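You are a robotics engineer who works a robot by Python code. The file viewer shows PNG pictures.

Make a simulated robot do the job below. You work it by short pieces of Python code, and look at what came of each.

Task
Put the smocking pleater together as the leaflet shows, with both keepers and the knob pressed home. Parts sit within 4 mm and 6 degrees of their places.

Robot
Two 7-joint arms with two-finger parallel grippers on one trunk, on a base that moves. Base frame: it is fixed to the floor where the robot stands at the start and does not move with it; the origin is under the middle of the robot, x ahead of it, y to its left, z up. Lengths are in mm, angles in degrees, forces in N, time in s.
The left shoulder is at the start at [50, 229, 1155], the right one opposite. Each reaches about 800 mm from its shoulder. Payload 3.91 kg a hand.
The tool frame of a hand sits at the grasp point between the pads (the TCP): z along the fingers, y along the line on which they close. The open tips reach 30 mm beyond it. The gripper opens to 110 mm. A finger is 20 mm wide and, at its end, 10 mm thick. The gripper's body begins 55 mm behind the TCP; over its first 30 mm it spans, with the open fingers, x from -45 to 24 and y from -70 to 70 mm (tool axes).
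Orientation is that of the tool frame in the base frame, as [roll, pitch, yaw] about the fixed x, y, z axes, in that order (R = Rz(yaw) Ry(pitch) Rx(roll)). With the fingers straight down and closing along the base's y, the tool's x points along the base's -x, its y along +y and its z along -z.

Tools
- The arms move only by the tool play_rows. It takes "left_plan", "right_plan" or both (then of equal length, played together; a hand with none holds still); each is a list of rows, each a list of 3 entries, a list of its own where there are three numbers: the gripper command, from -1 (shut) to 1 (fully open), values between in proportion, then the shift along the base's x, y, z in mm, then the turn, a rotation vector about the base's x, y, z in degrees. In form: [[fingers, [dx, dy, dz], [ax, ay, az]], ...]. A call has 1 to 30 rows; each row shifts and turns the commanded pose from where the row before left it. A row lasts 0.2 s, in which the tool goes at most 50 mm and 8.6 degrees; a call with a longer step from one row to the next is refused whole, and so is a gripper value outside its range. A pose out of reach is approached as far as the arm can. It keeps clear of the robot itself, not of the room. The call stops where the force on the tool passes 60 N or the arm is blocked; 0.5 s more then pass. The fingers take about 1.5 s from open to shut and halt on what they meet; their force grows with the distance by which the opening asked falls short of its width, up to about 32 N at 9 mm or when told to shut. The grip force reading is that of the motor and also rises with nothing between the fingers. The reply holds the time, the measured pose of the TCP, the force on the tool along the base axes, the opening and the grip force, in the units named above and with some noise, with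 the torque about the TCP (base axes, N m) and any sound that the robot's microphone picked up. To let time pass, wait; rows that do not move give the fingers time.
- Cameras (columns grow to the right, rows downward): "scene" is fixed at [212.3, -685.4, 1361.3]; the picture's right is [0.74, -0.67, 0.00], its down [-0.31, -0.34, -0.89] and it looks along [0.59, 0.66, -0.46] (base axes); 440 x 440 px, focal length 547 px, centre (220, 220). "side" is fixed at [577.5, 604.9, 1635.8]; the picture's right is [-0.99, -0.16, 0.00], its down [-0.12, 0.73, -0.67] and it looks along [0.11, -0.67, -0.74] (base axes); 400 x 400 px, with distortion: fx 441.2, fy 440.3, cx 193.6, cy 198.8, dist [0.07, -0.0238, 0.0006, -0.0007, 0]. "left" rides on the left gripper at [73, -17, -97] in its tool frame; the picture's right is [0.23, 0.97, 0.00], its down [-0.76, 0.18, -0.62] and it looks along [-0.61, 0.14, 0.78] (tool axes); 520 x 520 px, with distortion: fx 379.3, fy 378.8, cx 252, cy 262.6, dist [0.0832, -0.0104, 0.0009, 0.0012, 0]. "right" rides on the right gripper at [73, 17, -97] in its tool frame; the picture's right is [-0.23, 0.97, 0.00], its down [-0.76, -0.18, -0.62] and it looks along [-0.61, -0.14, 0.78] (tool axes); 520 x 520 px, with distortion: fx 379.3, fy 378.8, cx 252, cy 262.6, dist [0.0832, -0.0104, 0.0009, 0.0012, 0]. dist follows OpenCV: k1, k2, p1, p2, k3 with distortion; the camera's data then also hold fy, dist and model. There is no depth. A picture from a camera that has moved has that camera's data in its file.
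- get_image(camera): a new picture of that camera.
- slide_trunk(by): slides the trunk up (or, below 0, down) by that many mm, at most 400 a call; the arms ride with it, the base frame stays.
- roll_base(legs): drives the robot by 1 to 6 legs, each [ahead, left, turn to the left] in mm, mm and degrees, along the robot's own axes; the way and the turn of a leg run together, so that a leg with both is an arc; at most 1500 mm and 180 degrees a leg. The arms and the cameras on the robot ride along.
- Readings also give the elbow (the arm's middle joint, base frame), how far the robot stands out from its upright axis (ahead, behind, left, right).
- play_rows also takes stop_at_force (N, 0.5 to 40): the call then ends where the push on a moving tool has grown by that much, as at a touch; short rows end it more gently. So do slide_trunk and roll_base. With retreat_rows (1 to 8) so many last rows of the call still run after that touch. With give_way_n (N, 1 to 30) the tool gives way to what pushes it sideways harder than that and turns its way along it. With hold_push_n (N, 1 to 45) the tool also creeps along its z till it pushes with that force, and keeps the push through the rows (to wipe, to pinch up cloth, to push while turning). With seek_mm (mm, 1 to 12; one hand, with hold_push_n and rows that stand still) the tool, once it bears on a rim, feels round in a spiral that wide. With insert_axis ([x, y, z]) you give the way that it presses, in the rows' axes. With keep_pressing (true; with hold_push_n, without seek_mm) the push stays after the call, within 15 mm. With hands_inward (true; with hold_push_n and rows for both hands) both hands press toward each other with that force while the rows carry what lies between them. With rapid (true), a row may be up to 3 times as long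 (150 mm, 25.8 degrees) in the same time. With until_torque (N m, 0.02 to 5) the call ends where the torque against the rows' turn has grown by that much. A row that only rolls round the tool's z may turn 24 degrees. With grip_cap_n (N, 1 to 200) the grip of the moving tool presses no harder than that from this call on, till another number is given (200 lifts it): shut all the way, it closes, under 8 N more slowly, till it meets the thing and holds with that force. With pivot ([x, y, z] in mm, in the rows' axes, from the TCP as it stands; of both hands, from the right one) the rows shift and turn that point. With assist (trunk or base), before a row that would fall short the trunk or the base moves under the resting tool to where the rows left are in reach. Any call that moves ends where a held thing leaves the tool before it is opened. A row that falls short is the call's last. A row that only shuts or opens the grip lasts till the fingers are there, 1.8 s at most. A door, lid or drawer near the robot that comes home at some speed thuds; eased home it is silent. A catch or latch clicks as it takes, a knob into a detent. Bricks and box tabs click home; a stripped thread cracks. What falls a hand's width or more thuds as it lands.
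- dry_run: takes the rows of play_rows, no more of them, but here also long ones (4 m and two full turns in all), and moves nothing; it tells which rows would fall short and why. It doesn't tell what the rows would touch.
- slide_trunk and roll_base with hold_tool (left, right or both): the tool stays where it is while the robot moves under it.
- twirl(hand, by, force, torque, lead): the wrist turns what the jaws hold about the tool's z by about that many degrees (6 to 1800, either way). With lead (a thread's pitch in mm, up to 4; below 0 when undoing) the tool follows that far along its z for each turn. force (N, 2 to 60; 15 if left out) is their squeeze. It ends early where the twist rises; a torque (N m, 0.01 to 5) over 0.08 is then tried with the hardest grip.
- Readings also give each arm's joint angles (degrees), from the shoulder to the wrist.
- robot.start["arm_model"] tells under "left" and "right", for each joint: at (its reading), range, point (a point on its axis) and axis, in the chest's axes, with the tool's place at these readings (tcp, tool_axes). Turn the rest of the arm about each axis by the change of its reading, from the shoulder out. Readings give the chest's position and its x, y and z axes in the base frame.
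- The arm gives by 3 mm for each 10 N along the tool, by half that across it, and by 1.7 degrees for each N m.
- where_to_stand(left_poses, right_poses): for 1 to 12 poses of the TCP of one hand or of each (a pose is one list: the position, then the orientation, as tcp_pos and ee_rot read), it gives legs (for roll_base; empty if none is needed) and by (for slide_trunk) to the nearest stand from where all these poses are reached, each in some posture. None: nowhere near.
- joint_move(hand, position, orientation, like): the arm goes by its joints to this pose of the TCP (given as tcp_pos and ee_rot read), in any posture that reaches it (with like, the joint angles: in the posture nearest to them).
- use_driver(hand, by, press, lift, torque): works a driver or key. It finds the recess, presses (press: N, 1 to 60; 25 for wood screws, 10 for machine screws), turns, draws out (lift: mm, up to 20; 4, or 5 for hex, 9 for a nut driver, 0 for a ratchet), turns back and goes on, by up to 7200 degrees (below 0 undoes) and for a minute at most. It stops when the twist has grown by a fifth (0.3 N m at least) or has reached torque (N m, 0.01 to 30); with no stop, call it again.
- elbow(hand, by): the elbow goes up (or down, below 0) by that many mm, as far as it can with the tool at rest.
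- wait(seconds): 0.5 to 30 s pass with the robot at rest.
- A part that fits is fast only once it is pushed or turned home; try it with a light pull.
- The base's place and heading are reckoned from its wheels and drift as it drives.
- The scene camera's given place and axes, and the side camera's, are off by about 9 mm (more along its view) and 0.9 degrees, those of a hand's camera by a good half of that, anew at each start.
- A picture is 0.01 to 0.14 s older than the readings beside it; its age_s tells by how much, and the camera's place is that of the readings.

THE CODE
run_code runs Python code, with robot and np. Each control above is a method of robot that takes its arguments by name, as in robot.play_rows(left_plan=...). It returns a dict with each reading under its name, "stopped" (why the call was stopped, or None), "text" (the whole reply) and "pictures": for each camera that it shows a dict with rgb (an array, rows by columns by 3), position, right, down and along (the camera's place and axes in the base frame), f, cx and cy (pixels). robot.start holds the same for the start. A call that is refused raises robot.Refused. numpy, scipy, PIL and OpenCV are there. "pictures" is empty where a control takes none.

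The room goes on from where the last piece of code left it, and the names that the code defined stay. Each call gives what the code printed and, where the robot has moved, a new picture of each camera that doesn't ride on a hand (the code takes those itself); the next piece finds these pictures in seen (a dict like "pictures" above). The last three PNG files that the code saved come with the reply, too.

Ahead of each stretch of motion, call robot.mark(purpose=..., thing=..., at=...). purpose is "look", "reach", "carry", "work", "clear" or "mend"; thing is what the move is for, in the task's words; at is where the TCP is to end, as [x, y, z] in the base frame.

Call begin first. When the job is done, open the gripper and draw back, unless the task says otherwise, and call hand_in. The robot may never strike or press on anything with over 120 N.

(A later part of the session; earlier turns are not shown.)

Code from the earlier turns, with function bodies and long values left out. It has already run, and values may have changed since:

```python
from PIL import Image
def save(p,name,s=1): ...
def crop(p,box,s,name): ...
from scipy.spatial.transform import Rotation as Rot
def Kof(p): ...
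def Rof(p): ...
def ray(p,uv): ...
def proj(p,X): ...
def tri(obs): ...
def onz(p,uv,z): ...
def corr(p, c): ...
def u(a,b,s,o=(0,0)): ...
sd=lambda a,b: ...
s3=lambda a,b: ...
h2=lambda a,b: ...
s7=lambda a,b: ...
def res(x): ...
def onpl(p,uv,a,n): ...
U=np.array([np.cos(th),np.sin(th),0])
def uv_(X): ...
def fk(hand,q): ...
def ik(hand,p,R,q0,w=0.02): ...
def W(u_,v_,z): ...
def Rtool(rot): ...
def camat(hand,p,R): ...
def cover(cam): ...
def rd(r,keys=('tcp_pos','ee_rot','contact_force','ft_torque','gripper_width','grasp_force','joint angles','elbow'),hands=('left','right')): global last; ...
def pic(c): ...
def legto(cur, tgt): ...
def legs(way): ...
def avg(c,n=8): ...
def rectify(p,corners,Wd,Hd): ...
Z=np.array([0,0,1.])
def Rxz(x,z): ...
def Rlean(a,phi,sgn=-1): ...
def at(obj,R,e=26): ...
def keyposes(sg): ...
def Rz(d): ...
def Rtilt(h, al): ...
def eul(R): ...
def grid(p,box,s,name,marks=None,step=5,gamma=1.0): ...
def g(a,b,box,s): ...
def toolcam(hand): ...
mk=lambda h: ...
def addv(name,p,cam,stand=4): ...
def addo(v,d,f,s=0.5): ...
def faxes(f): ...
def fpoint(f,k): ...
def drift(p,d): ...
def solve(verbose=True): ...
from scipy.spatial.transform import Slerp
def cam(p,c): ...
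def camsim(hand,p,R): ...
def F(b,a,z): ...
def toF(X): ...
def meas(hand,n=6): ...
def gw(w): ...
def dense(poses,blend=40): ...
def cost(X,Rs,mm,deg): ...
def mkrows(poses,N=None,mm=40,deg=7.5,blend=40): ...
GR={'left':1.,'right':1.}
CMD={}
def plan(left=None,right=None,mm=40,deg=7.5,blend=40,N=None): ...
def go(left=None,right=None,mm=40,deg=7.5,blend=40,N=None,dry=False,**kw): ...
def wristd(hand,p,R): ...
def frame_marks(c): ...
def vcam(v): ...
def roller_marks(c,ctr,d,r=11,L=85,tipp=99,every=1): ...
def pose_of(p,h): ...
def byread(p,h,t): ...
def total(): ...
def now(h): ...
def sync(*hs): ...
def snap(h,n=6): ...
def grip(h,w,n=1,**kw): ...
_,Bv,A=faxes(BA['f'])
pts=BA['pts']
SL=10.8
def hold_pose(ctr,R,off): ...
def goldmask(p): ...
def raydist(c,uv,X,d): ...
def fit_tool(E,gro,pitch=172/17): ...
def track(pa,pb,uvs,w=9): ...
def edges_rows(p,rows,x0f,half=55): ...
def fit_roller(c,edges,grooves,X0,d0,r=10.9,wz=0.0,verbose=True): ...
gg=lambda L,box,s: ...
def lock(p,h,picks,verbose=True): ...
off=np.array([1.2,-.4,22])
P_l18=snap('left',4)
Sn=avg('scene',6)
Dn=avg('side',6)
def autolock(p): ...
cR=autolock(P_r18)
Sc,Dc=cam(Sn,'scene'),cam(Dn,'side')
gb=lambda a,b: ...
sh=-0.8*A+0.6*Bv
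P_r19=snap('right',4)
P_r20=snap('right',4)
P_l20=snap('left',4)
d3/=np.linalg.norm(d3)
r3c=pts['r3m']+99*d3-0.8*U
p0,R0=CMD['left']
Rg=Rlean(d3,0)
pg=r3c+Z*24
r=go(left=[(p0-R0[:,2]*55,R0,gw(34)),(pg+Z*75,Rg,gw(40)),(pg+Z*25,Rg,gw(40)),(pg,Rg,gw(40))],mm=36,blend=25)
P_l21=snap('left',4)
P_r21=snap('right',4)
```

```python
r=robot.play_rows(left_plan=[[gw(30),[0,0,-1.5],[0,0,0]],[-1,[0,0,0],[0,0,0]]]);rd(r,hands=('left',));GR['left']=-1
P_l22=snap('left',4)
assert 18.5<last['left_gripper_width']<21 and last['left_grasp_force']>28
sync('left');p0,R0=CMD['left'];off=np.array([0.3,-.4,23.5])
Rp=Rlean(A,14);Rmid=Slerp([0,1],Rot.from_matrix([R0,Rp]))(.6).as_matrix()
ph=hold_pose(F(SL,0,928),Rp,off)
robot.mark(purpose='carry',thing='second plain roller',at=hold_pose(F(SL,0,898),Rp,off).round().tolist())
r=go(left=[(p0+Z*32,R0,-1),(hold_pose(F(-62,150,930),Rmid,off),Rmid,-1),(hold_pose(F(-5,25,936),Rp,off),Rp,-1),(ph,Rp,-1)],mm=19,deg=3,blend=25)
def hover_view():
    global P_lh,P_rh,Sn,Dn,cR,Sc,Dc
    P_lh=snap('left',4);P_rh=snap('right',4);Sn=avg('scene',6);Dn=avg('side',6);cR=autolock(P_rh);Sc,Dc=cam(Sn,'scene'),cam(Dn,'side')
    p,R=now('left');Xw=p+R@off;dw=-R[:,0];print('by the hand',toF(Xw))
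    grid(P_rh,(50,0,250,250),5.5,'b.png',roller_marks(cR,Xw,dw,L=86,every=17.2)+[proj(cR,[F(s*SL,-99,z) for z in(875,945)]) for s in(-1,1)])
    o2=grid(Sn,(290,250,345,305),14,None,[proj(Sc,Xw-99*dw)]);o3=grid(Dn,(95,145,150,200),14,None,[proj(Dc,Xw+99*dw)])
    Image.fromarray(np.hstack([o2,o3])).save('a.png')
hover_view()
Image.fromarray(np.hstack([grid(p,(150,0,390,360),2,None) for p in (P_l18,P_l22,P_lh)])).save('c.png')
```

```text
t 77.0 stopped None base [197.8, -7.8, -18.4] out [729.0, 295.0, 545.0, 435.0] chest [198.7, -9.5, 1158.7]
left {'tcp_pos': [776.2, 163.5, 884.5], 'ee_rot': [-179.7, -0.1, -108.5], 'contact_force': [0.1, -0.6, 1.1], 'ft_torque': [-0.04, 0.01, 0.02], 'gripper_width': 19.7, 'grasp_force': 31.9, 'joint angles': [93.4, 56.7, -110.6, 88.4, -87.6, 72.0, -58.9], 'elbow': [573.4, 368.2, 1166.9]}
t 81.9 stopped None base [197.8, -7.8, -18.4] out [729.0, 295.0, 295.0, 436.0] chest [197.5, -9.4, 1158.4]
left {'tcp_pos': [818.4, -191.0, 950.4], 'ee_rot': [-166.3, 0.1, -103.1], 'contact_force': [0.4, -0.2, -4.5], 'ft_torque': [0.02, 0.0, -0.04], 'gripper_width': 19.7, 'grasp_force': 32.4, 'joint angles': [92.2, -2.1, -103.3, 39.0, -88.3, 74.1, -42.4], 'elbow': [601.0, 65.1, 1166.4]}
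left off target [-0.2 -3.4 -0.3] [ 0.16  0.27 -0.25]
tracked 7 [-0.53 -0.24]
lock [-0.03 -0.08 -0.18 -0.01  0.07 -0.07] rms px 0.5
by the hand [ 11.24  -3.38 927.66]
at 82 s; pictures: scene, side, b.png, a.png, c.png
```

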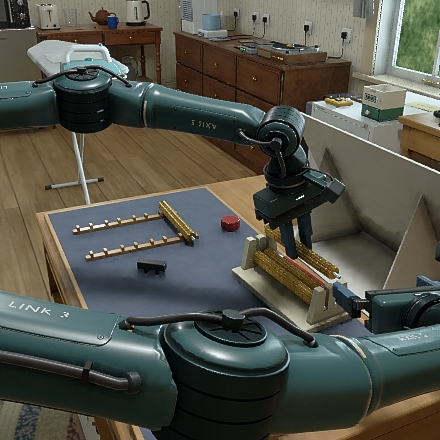

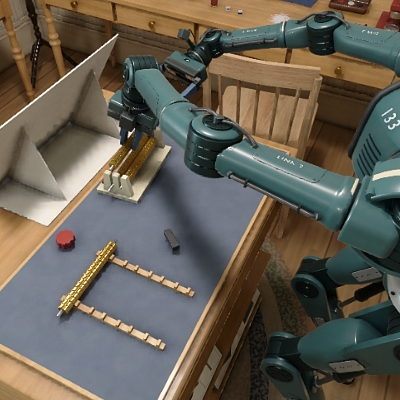

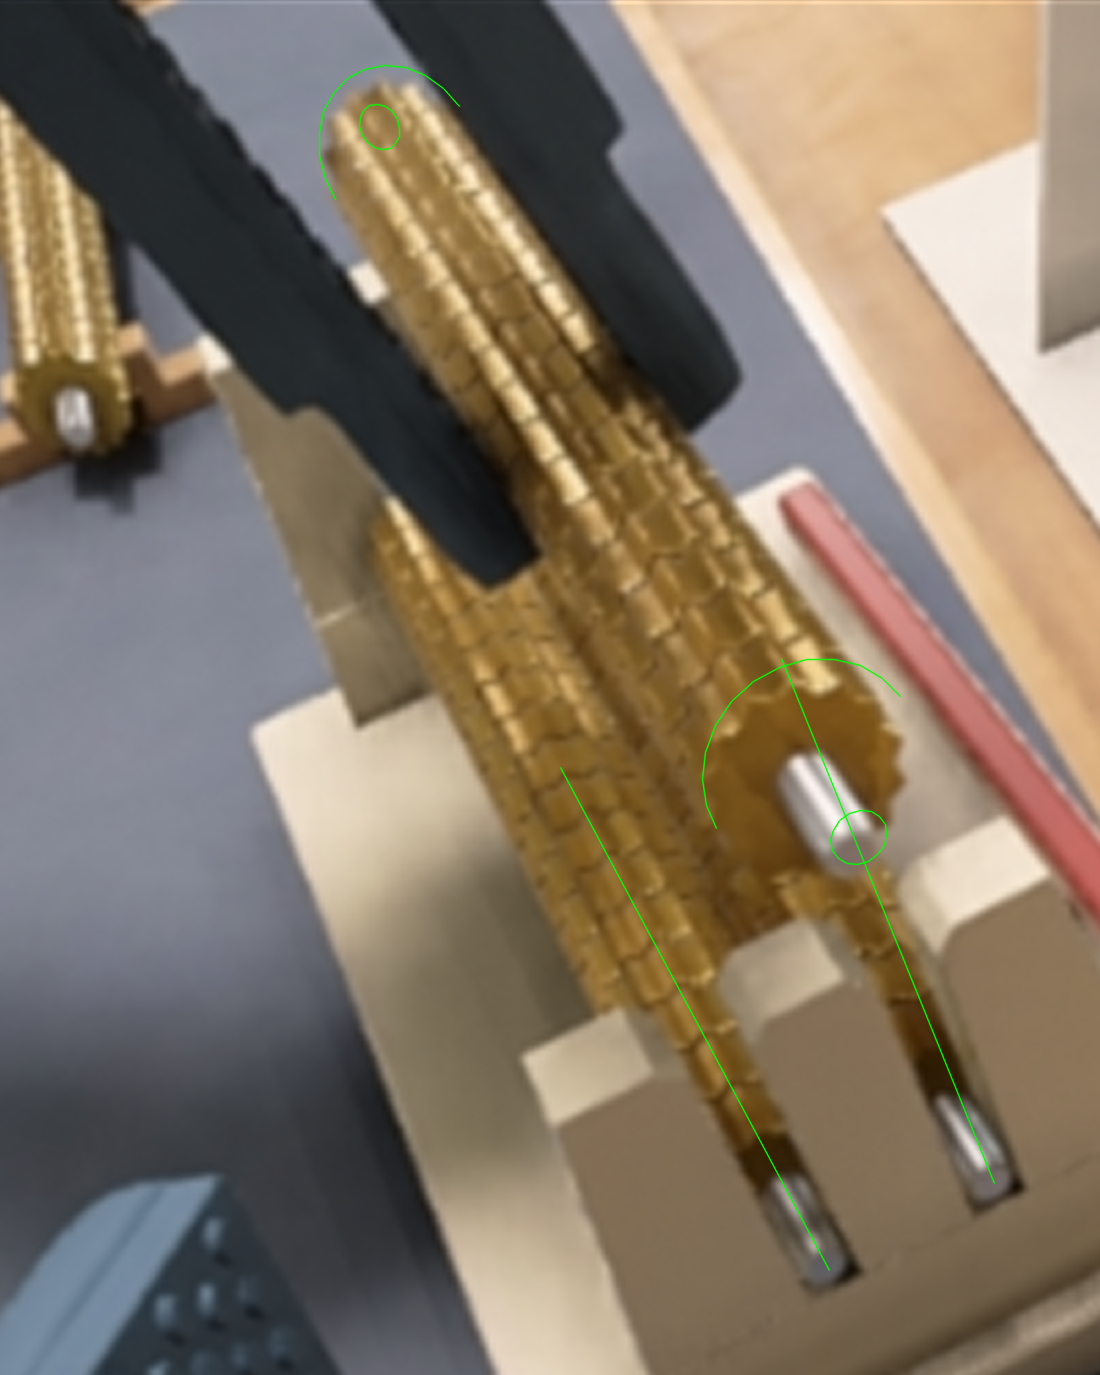

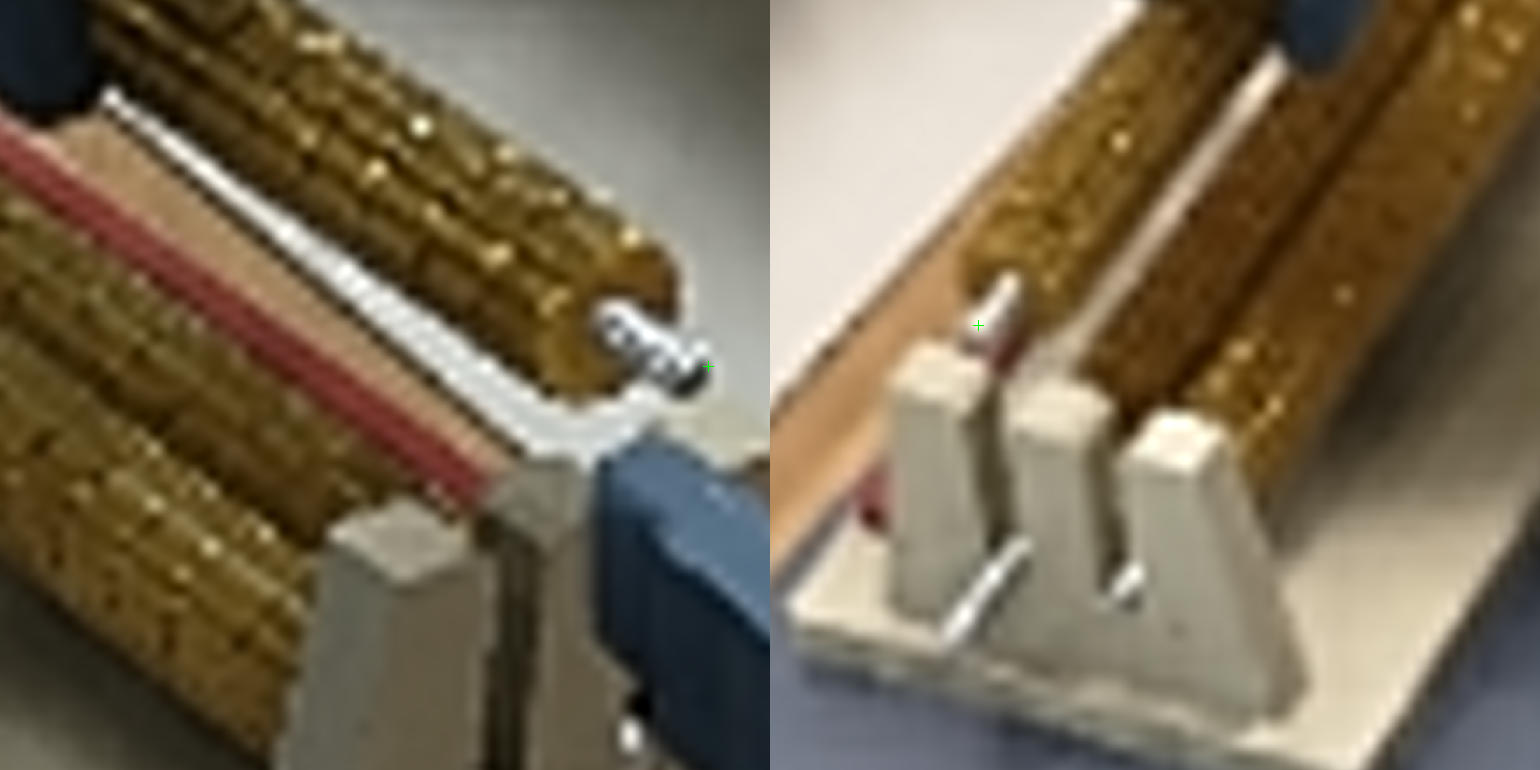

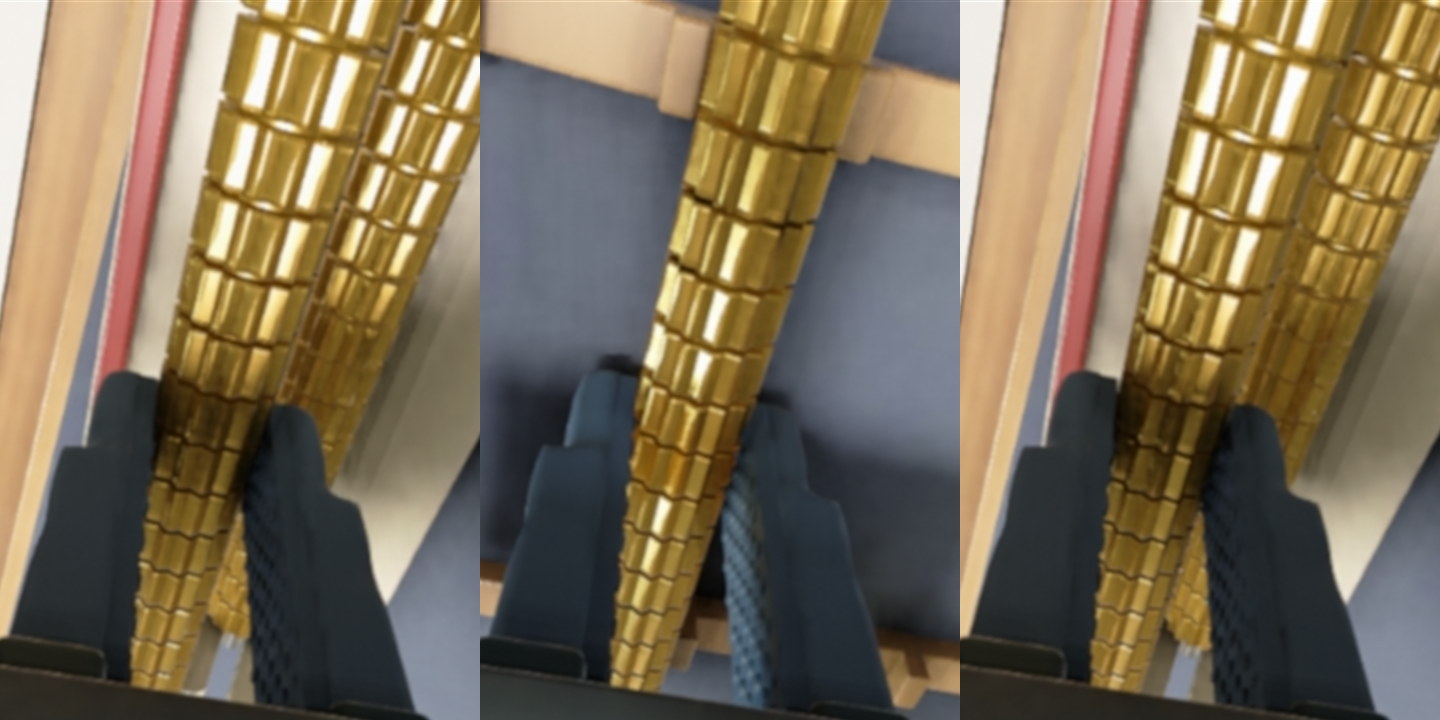

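```python
X,e=tri([(cR,gb(857,853)),(Sc,g(692,376,(290,250),14))]);print('right tip',toF(X),e)
X,e=tri([(cR,gb(803,780)),(Sc,g(607,316,(290,250),14))]);print('right face',toF(X),e)
for z in(924,926,928): print(z,'left tip',toF(onz(Dc,g(974-770,335,(95,145),14),z)),'far end',toF(onz(cR,gb(393,150),z)),'face',toF(onz(cR,gb(803,780),z)))
print('drive shaft tip',toF(onz(Dc,g(950-770,634,(95,145),14),875.3)),'near lower',toF(onz(Dc,g(1122-770,596,(95,145),14),875.3)))
```

```text
right tip [  10.32 -100.78  925.16] [0.3, 0.3]
right face [  9.85 -87.5  925.81] [0.3, 0.3]
924 left tip [ 13.55  94.58 924.  ] far end [ 12.12  97.51 924.  ] face [ 10.1  -85.27 924.  ]
926 left tip [ 12.33  96.34 926.  ] far end [ 11.73  91.61 926.  ] face [  9.74 -88.24 926.  ]
928 left tip [ 11.12  98.11 928.  ] far end [ 11.34  85.7  928.  ] face [  9.39 -91.2  928.  ]
drive shaft tip [ 12.96 117.25 875.3 ] near lower [ -9.58  98.98 875.3 ]
at 82 s; pictures: none, as the robot has not moved
```

```python
sh=2.3*A
r=robot.play_rows(left_plan=[[-1,[sh[0],sh[1],-1],[0,0,.3]]]+[[-1,[0,0,-5],[0,0,0]]]*4+[[-1,[0,0,-2.5],[0,0,0]]]*5,stop_at_force=5);rd(r,hands=('left',))
print(toF(now('left')[0]+now('left')[1]@off))
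P_r23=snap('right',4);grid(P_r23,(50,0,250,250),5,'b.png')
```

```text
t 84.2 stopped stopped in row 9 (left hand): the force on the tool changed by as much as was asked; the commanded pose now lies on the row's line, as far along as the tool got base [197.8, -7.8, -18.4] out [729.0, 295.0, 295.0, 436.0] chest [197.6, -9.8, 1158.3]
left {'tcp_pos': [818.2, -188.8, 922.7], 'ee_rot': [-166.5, -0.1, -103.0], 'contact_force': [0.5, -3.5, -6.0], 'ft_torque': [-0.15, 0.03, 0.01], 'gripper_width': 19.7, 'grasp_force': 32.5, 'joint angles': [89.5, -1.8, -104.1, 38.9, -89.4, 71.3, -42.2], 'elbow': [599.2, 66.1, 1153.0]}
[ 10.47  -1.35 899.94]
at 84 s; pictures: scene, side, b.png
```

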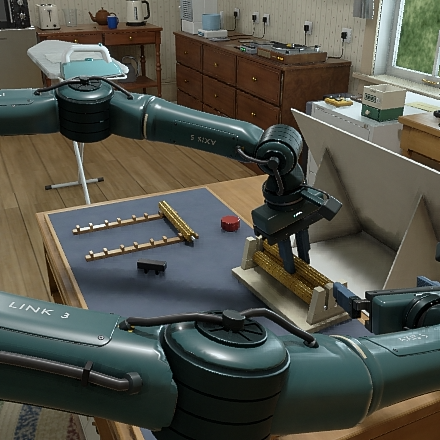

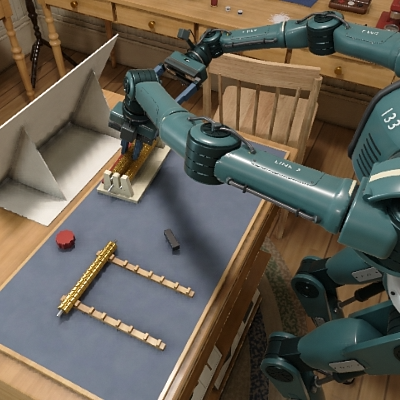

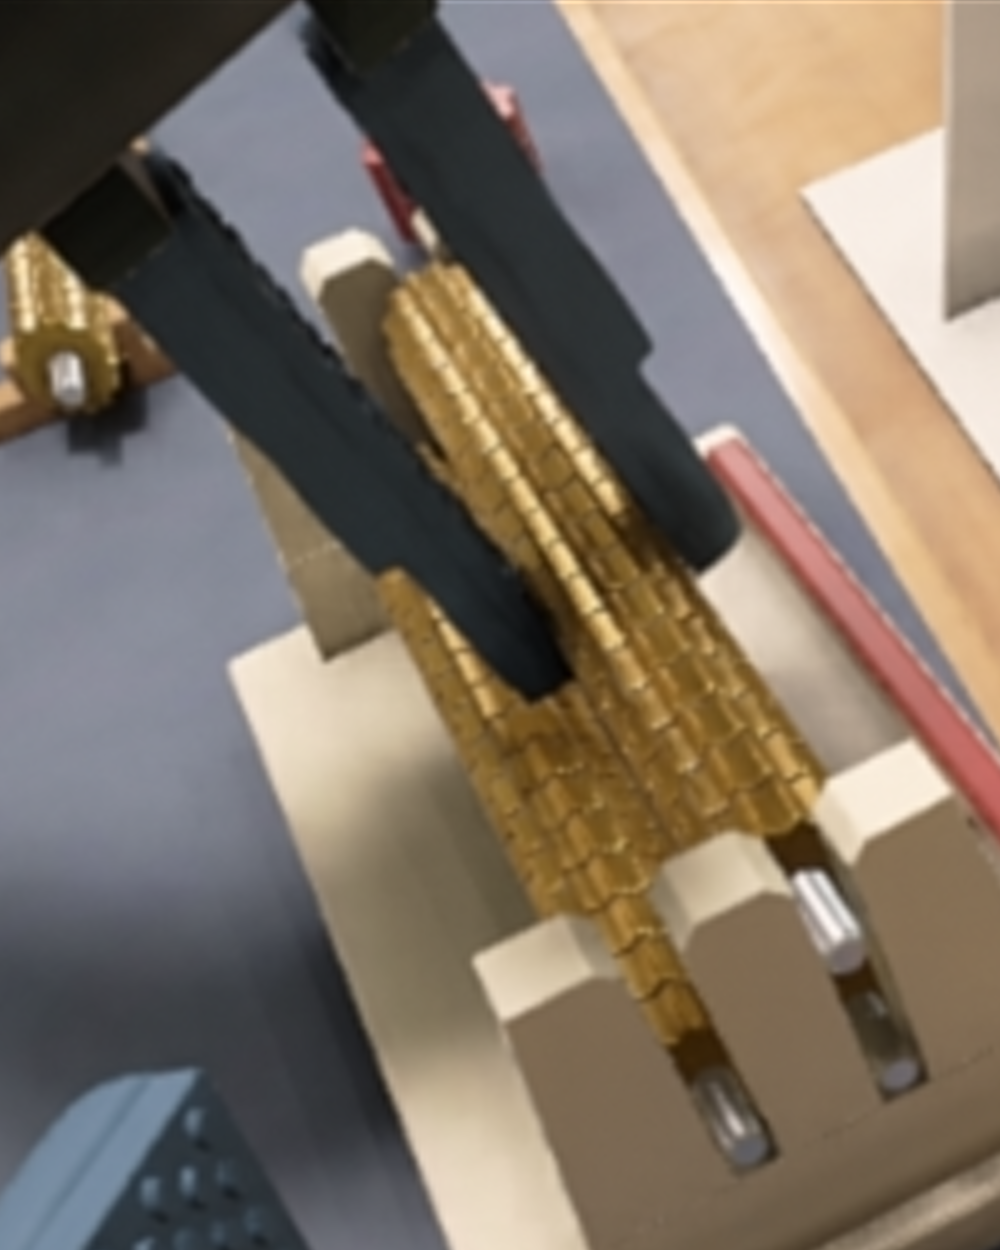

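```python
robot.mark(purpose='clear',thing='second plain roller',at=(now('left')[0]+Z*60).round().tolist())
r=grip('left',27)
d4=d3;r4c=pts['r4m']+99*d4-0.3*U;r4c[2]=859.2;print(r4c)
sync('left');p0,R0=CMD['left']
Rg=Rlean(d4,0);pg=r4c+Z*23.8
robot.mark(purpose='reach',thing='third plain roller',at=pg.round().tolist())
r=go(left=[(p0-R0[:,2]*20,R0,gw(28)),(p0-R0[:,2]*60+A*10,R0,gw(34)),(pg+Z*80,Rg,gw(40)),(pg+Z*25,Rg,gw(40)),(pg,Rg,gw(40))],mm=36,blend=25)
P_l24=snap('left',4);P_r24=snap('right',4)
grid(P_l24,(100,0,420,360),3.5,'a.png',roller_marks(cam(P_l24,'left'),r4c,d4,L=86));grid(P_r24,(20,0,320,300),4,'b.png')
```

```text
t 85.1 stopped None base [197.7, -7.8, -18.4] out [729.0, 295.0, 295.0, 436.0] chest [197.1, -9.3, 1158.4]
left {'tcp_pos': [818.5, -187.5, 922.1], 'ee_rot': [-166.4, -0.2, -103.0], 'contact_force': [0.6, -1.2, 1.2], 'ft_torque': [-0.01, 0.01, -0.01], 'gripper_width': 26.8, 'grasp_force': 0.0, 'joint angles': [89.5, -1.7, -104.1, 38.9, -89.4, 71.3, -42.2], 'elbow': [599.2, 66.1, 1153.0]}
[833.94 144.22 859.2 ]
t 88.4 stopped None base [197.7, -7.8, -18.4] out [729.0, 295.0, 505.0, 437.0] chest [198.8, -8.4, 1155.8]
left {'tcp_pos': [835.0, 145.5, 884.0], 'ee_rot': [-179.9, 0.7, -108.2], 'contact_force': [-0.2, -0.3, 1.0], 'ft_torque': [0.01, -0.03, -0.01], 'gripper_width': 39.9, 'grasp_force': 0.1, 'joint angles': [90.4, 46.2, -106.9, 69.5, -84.4, 74.8, -67.1], 'elbow': [604.4, 317.2, 1149.3]}
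left off target [1.1 1.3 1. ] [ 0.63 -0.32  0.34]
at 88 s; pictures: scene, side, a.png, b.png
```

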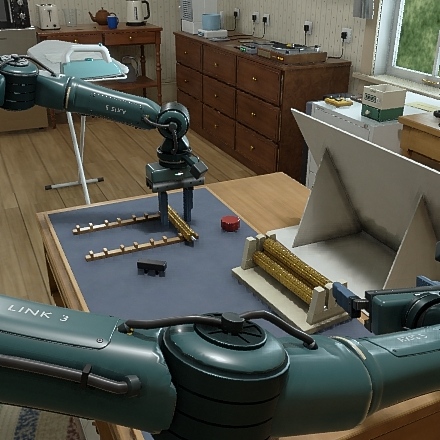

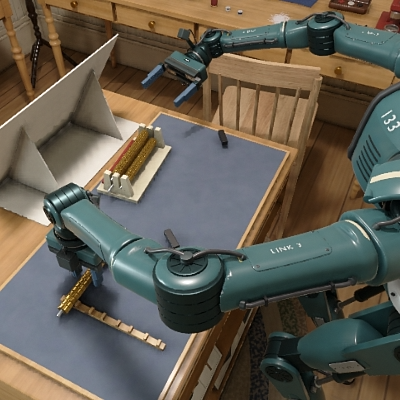

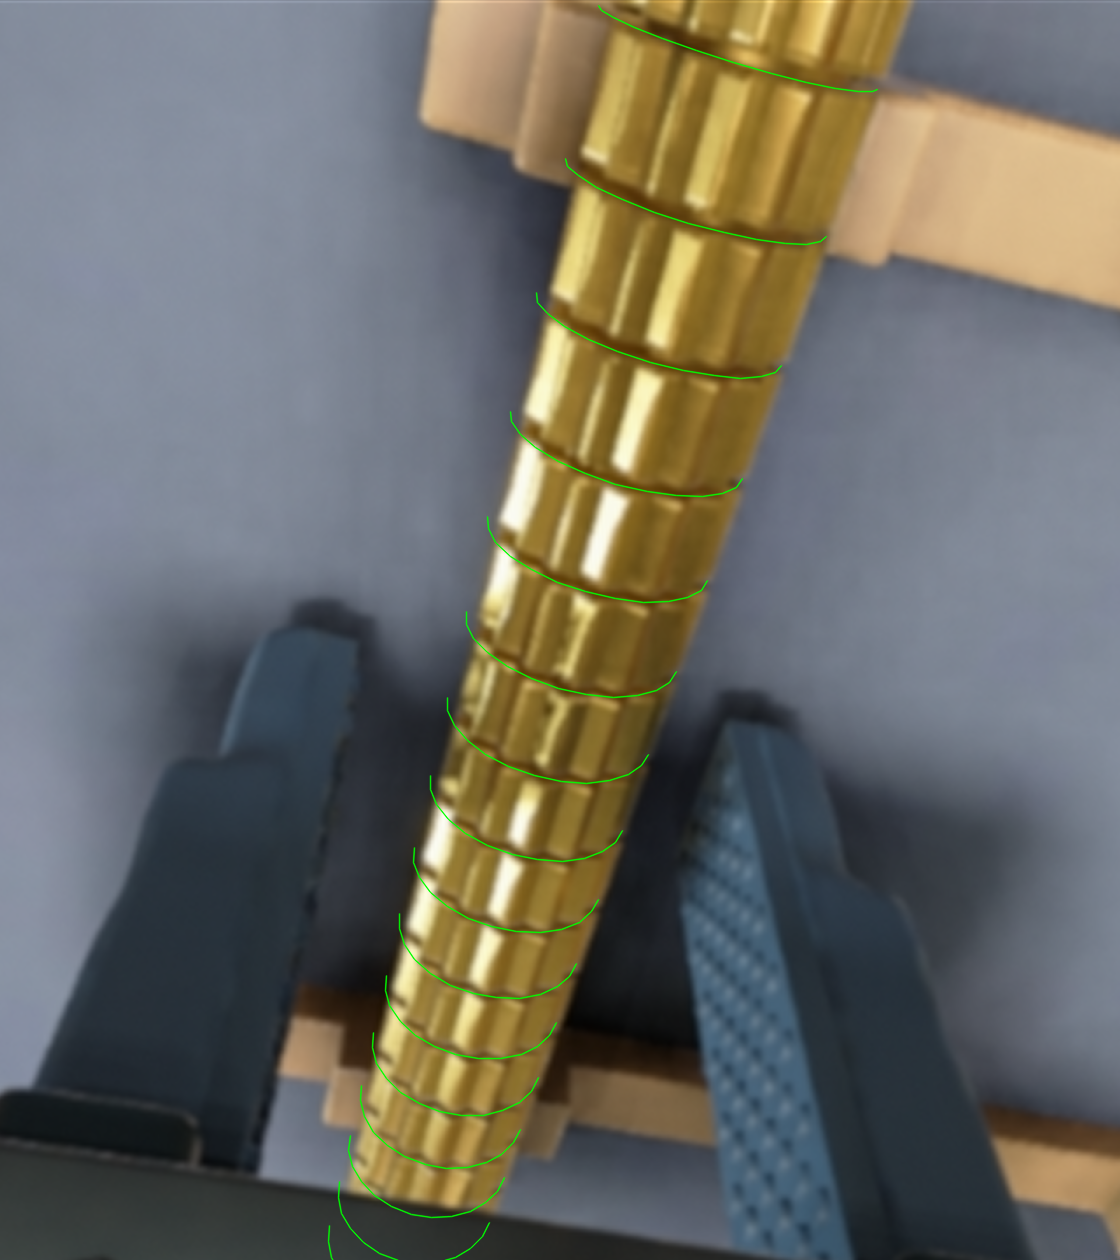

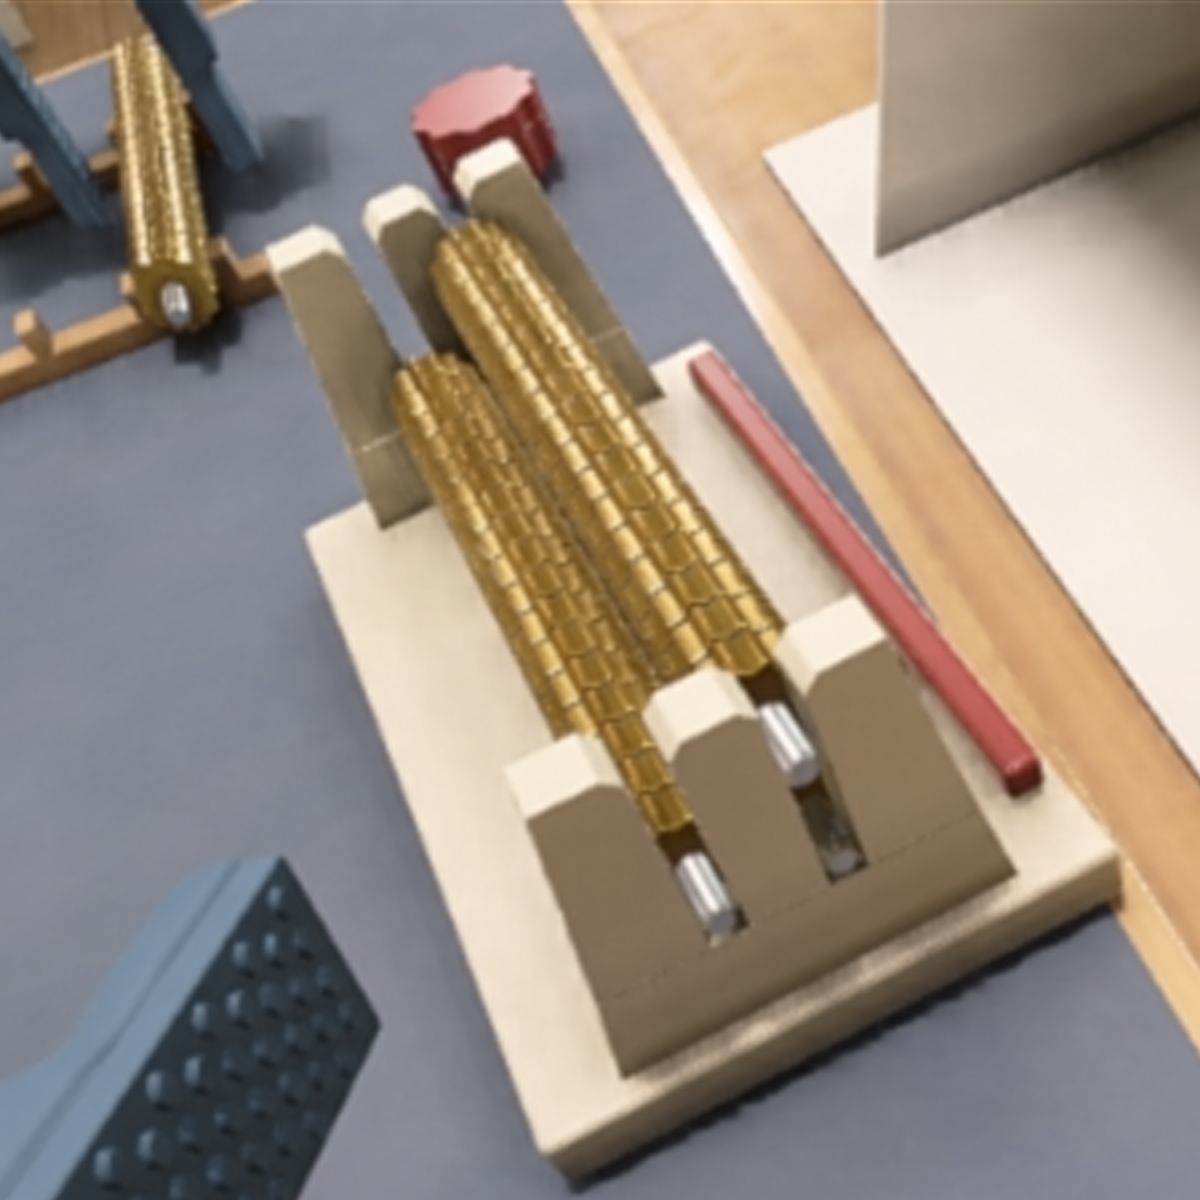

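```python
sh=-1.4*U-1.0*d4
r=robot.play_rows(left_plan=[[gw(30),[sh[0],sh[1],-1.5],[-.6,.3,-.3]],[-1,[0,0,0],[0,0,0]]]);rd(r,hands=('left',));GR['left']=-1
P_l25=snap('left',4)
assert 18.5<last['left_gripper_width']<21 and last['left_grasp_force']>28
sync('left');p0,R0=CMD['left'];off=R0.T@(r4c-p0);print(off);off[1]=-.4
dt=R0.T@d4;pitch=np.degrees(np.arcsin(dt[2]));print('pitch in hand',pitch)
Rp=Rlean(A,35)@Rot.from_euler('y',-pitch,degrees=True).as_matrix();print((Rp@np.array([dt[0],0,dt[2]]))[2])
Rmid=Slerp([0,1],Rot.from_matrix([R0,Rp]))(.6).as_matrix()
ph=hold_pose(F(-SL,0,928),Rp,off)
robot.mark(purpose='carry',thing='third plain roller',at=hold_pose(F(-SL,0,903),Rp,off).round().tolist())
r=go(left=[(p0+Z*34,R0,-1),(hold_pose(F(-45,170,934),Rmid,off),Rmid,-1),(hold_pose(F(-16,30,938),Rp,off),Rp,-1),(ph,Rp,-1)],mm=19,deg=3,blend=25)
hover_view()
Image.fromarray(np.hstack([grid(p,(150,0,390,360),2,None) for p in (P_l22,P_l25,P_lh)])).save('c.png')
```

```text
t 89.0 stopped None base [197.7, -7.8, -18.4] out [729.0, 295.0, 506.0, 437.0] chest [198.7, -8.5, 1155.8]
left {'tcp_pos': [832.5, 144.8, 883.1], 'ee_rot': [179.9, 0.1, -108.8], 'contact_force': [0.0, -0.9, -0.5], 'ft_torque': [-0.08, 0.01, 0.01], 'gripper_width': 20.1, 'grasp_force': 32.3, 'joint angles': [90.2, 46.4, -106.7, 69.7, -84.1, 74.7, -67.7], 'elbow': [604.4, 317.2, 1149.3]}
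[ 0.12 -1.6  23.9 ]
pitch in hand 0.10044558005213683
-1.4310054192485224e-08
t 93.7 stopped None base [197.7, -7.8, -18.4] out [729.0, 295.0, 333.0, 435.0] chest [197.7, -10.2, 1160.1]
left {'tcp_pos': [791.7, -181.9, 948.0], 'ee_rot': [-145.2, -0.2, -102.8], 'contact_force': [0.8, -0.6, -4.5], 'ft_torque': [0.0, 0.05, 0.0], 'gripper_width': 20.1, 'grasp_force': 31.9, 'joint angles': [93.0, 10.3, -105.3, 74.5, -118.3, 66.8, -9.8], 'elbow': [621.3, 128.5, 1171.0]}
left off target [ 2.  -0.7  0.7] [-0.23  0.26 -0.01]
tracked 9 [-0.46 -0.17]
lock [ 0.05  0.04 -0.15 -0.01  0.02  0.03] rms px 0.68
by the hand [ -8.8   -0.34 928.61]
at 94 s; pictures: scene, side, b.png, a.png, c.png
```

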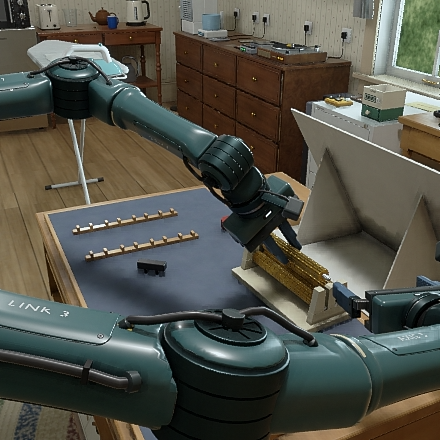

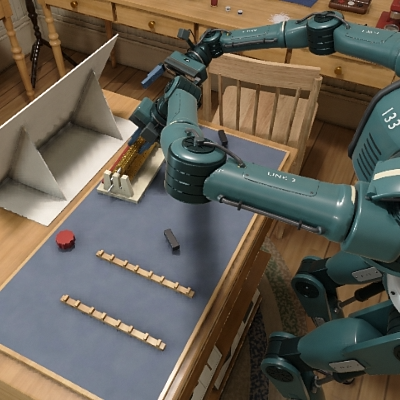

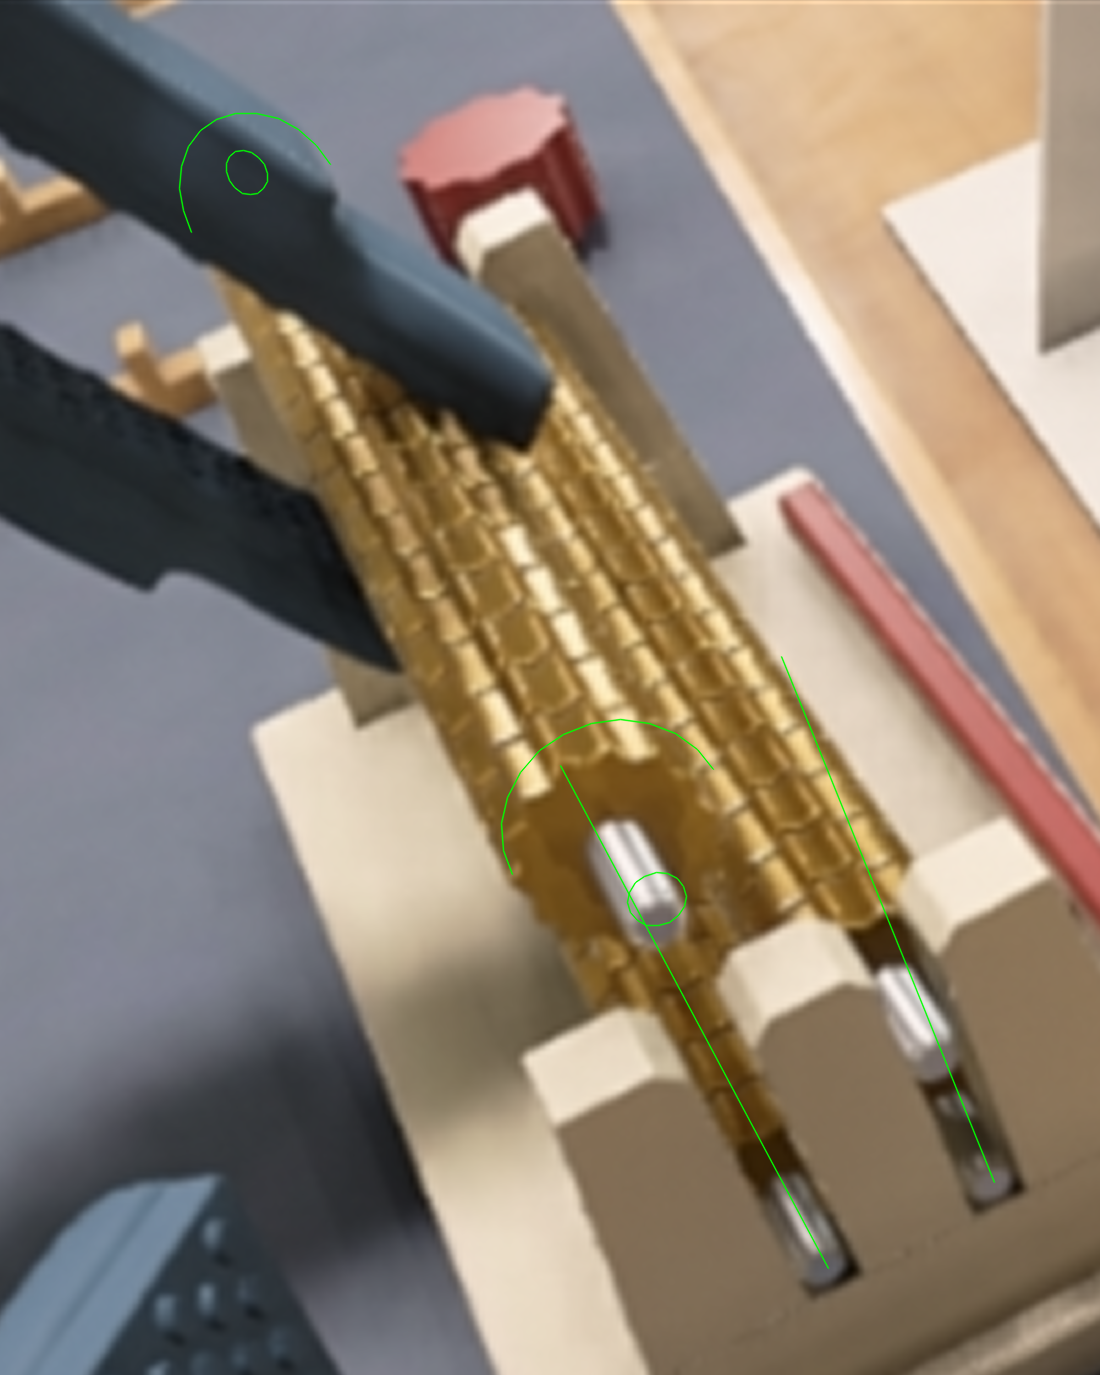

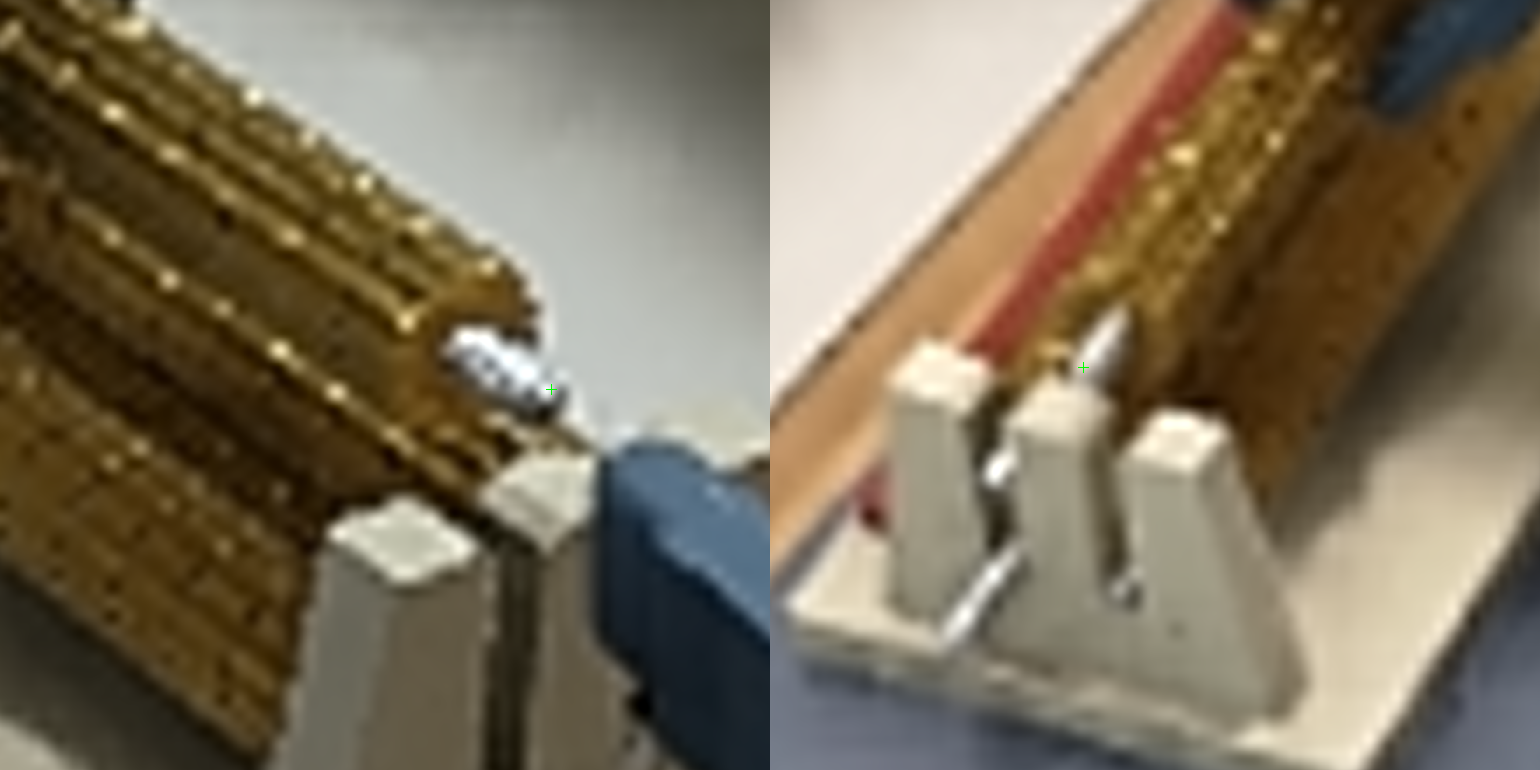

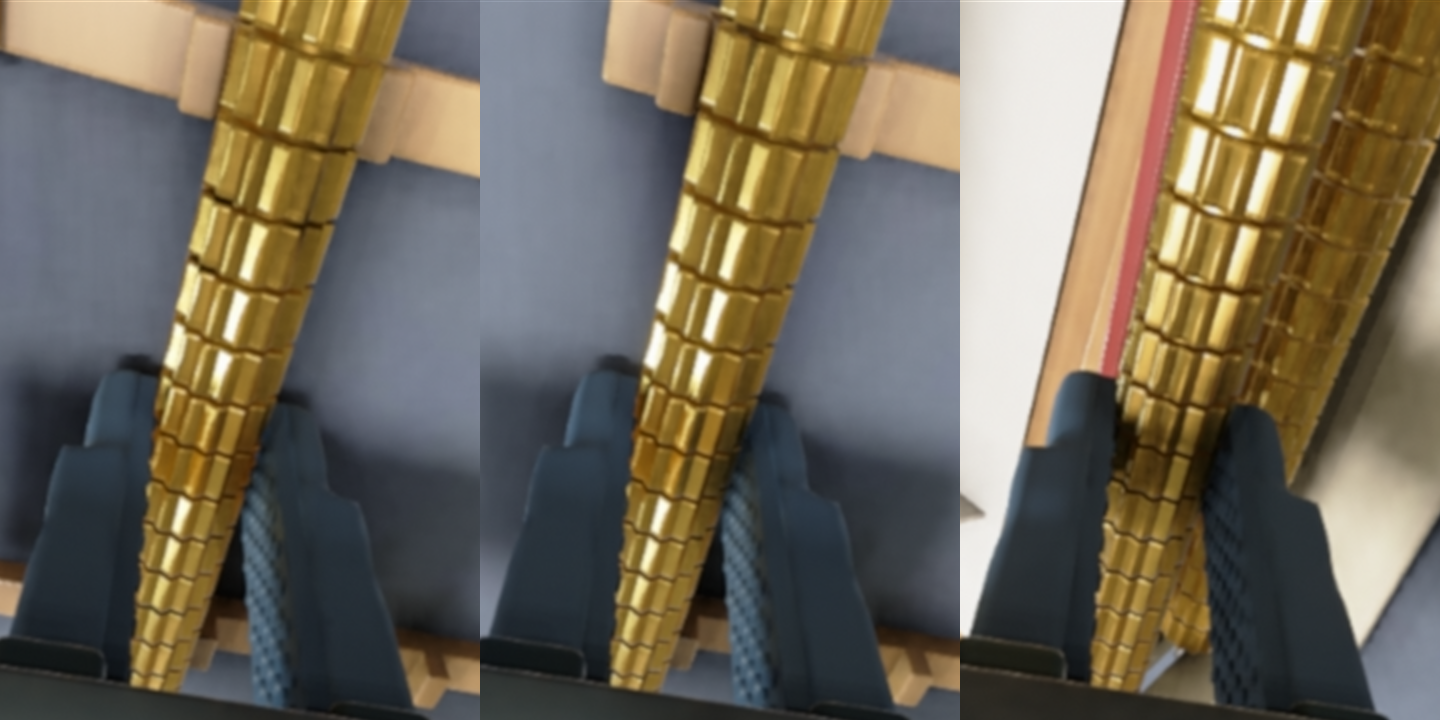

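```python
X,e=tri([(cR,gb(659,924)),(Sc,g(543,399,(290,250),14))]);print('right tip',toF(X),e)
X,e=tri([(cR,gb(614,850)),(Sc,g(458,343,(290,250),14))]);print('right face',toF(X),e)
for z in(924,926,928): print(z,'left tip',toF(onz(Dc,g(1087-770,372,(95,145),14),z)),'face',toF(onz(cR,gb(614,850),z)))
print('upper far tip',toF(onpl(cR,gb(939,1058),F(0,-99,0),A)),'lower far',toF(onpl(cR,gb(992,1181),F(0,-99,0),A)),'lower near',toF(onpl(cR,gb(828,1266),F(0,-99,0),A)))
```

```text
right tip [ -9.55 -99.45 927.31] [0.7, 0.7]
right face [ -9.88 -85.92 927.27] [0.6, 0.6]
924 left tip [ -7.48  95.64 924.  ] face [ -9.91 -81.98 924.  ]
926 left tip [ -8.63  97.4  926.  ] face [ -9.94 -85.   926.  ]
928 left tip [ -9.78  99.17 928.  ] face [ -9.98 -88.02 928.  ]
upper far tip [ 10.36 -99.   895.58] lower far [ 10.66 -99.   875.31] lower near [-10.65 -99.   875.32]
at 94 s; pictures: none, as the robot has not moved
```

```python
sh=-1.1*Bv+0.3*A
r=robot.play_rows(left_plan=[[-1,[sh[0],sh[1],-3],[0,0,0]]]+[[-1,[0,0,-5],[0,0,0]]]*3+[[-1,[0,0,-2.2],[0,0,0]]]*3,stop_at_force=5);rd(r,hands=('left',))
print(toF(now('left')[0]+now('left')[1]@off))
P_r26=snap('right',4);grid(P_r26,(50,0,250,250),5,'b.png');grid(avg('side',4),(95,145,150,200),14,'a.png')
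```

```text
t 95.5 stopped None base [197.7, -7.8, -18.4] out [729.0, 295.0, 332.0, 435.0] chest [197.7, -10.2, 1160.1]
left {'tcp_pos': [789.2, -181.0, 922.6], 'ee_rot': [-144.8, -0.1, -102.9], 'contact_force': [1.0, -1.5, -4.0], 'ft_torque': [0.0, 0.02, 0.03], 'gripper_width': 20.1, 'grasp_force': 31.8, 'joint angles': [90.7, 10.0, -106.7, 74.2, -121.2, 64.9, -7.7], 'elbow': [622.8, 128.3, 1159.3]}
[-11.31  -0.01 903.3 ]
at 96 s; pictures: scene, side, b.png, a.png
```

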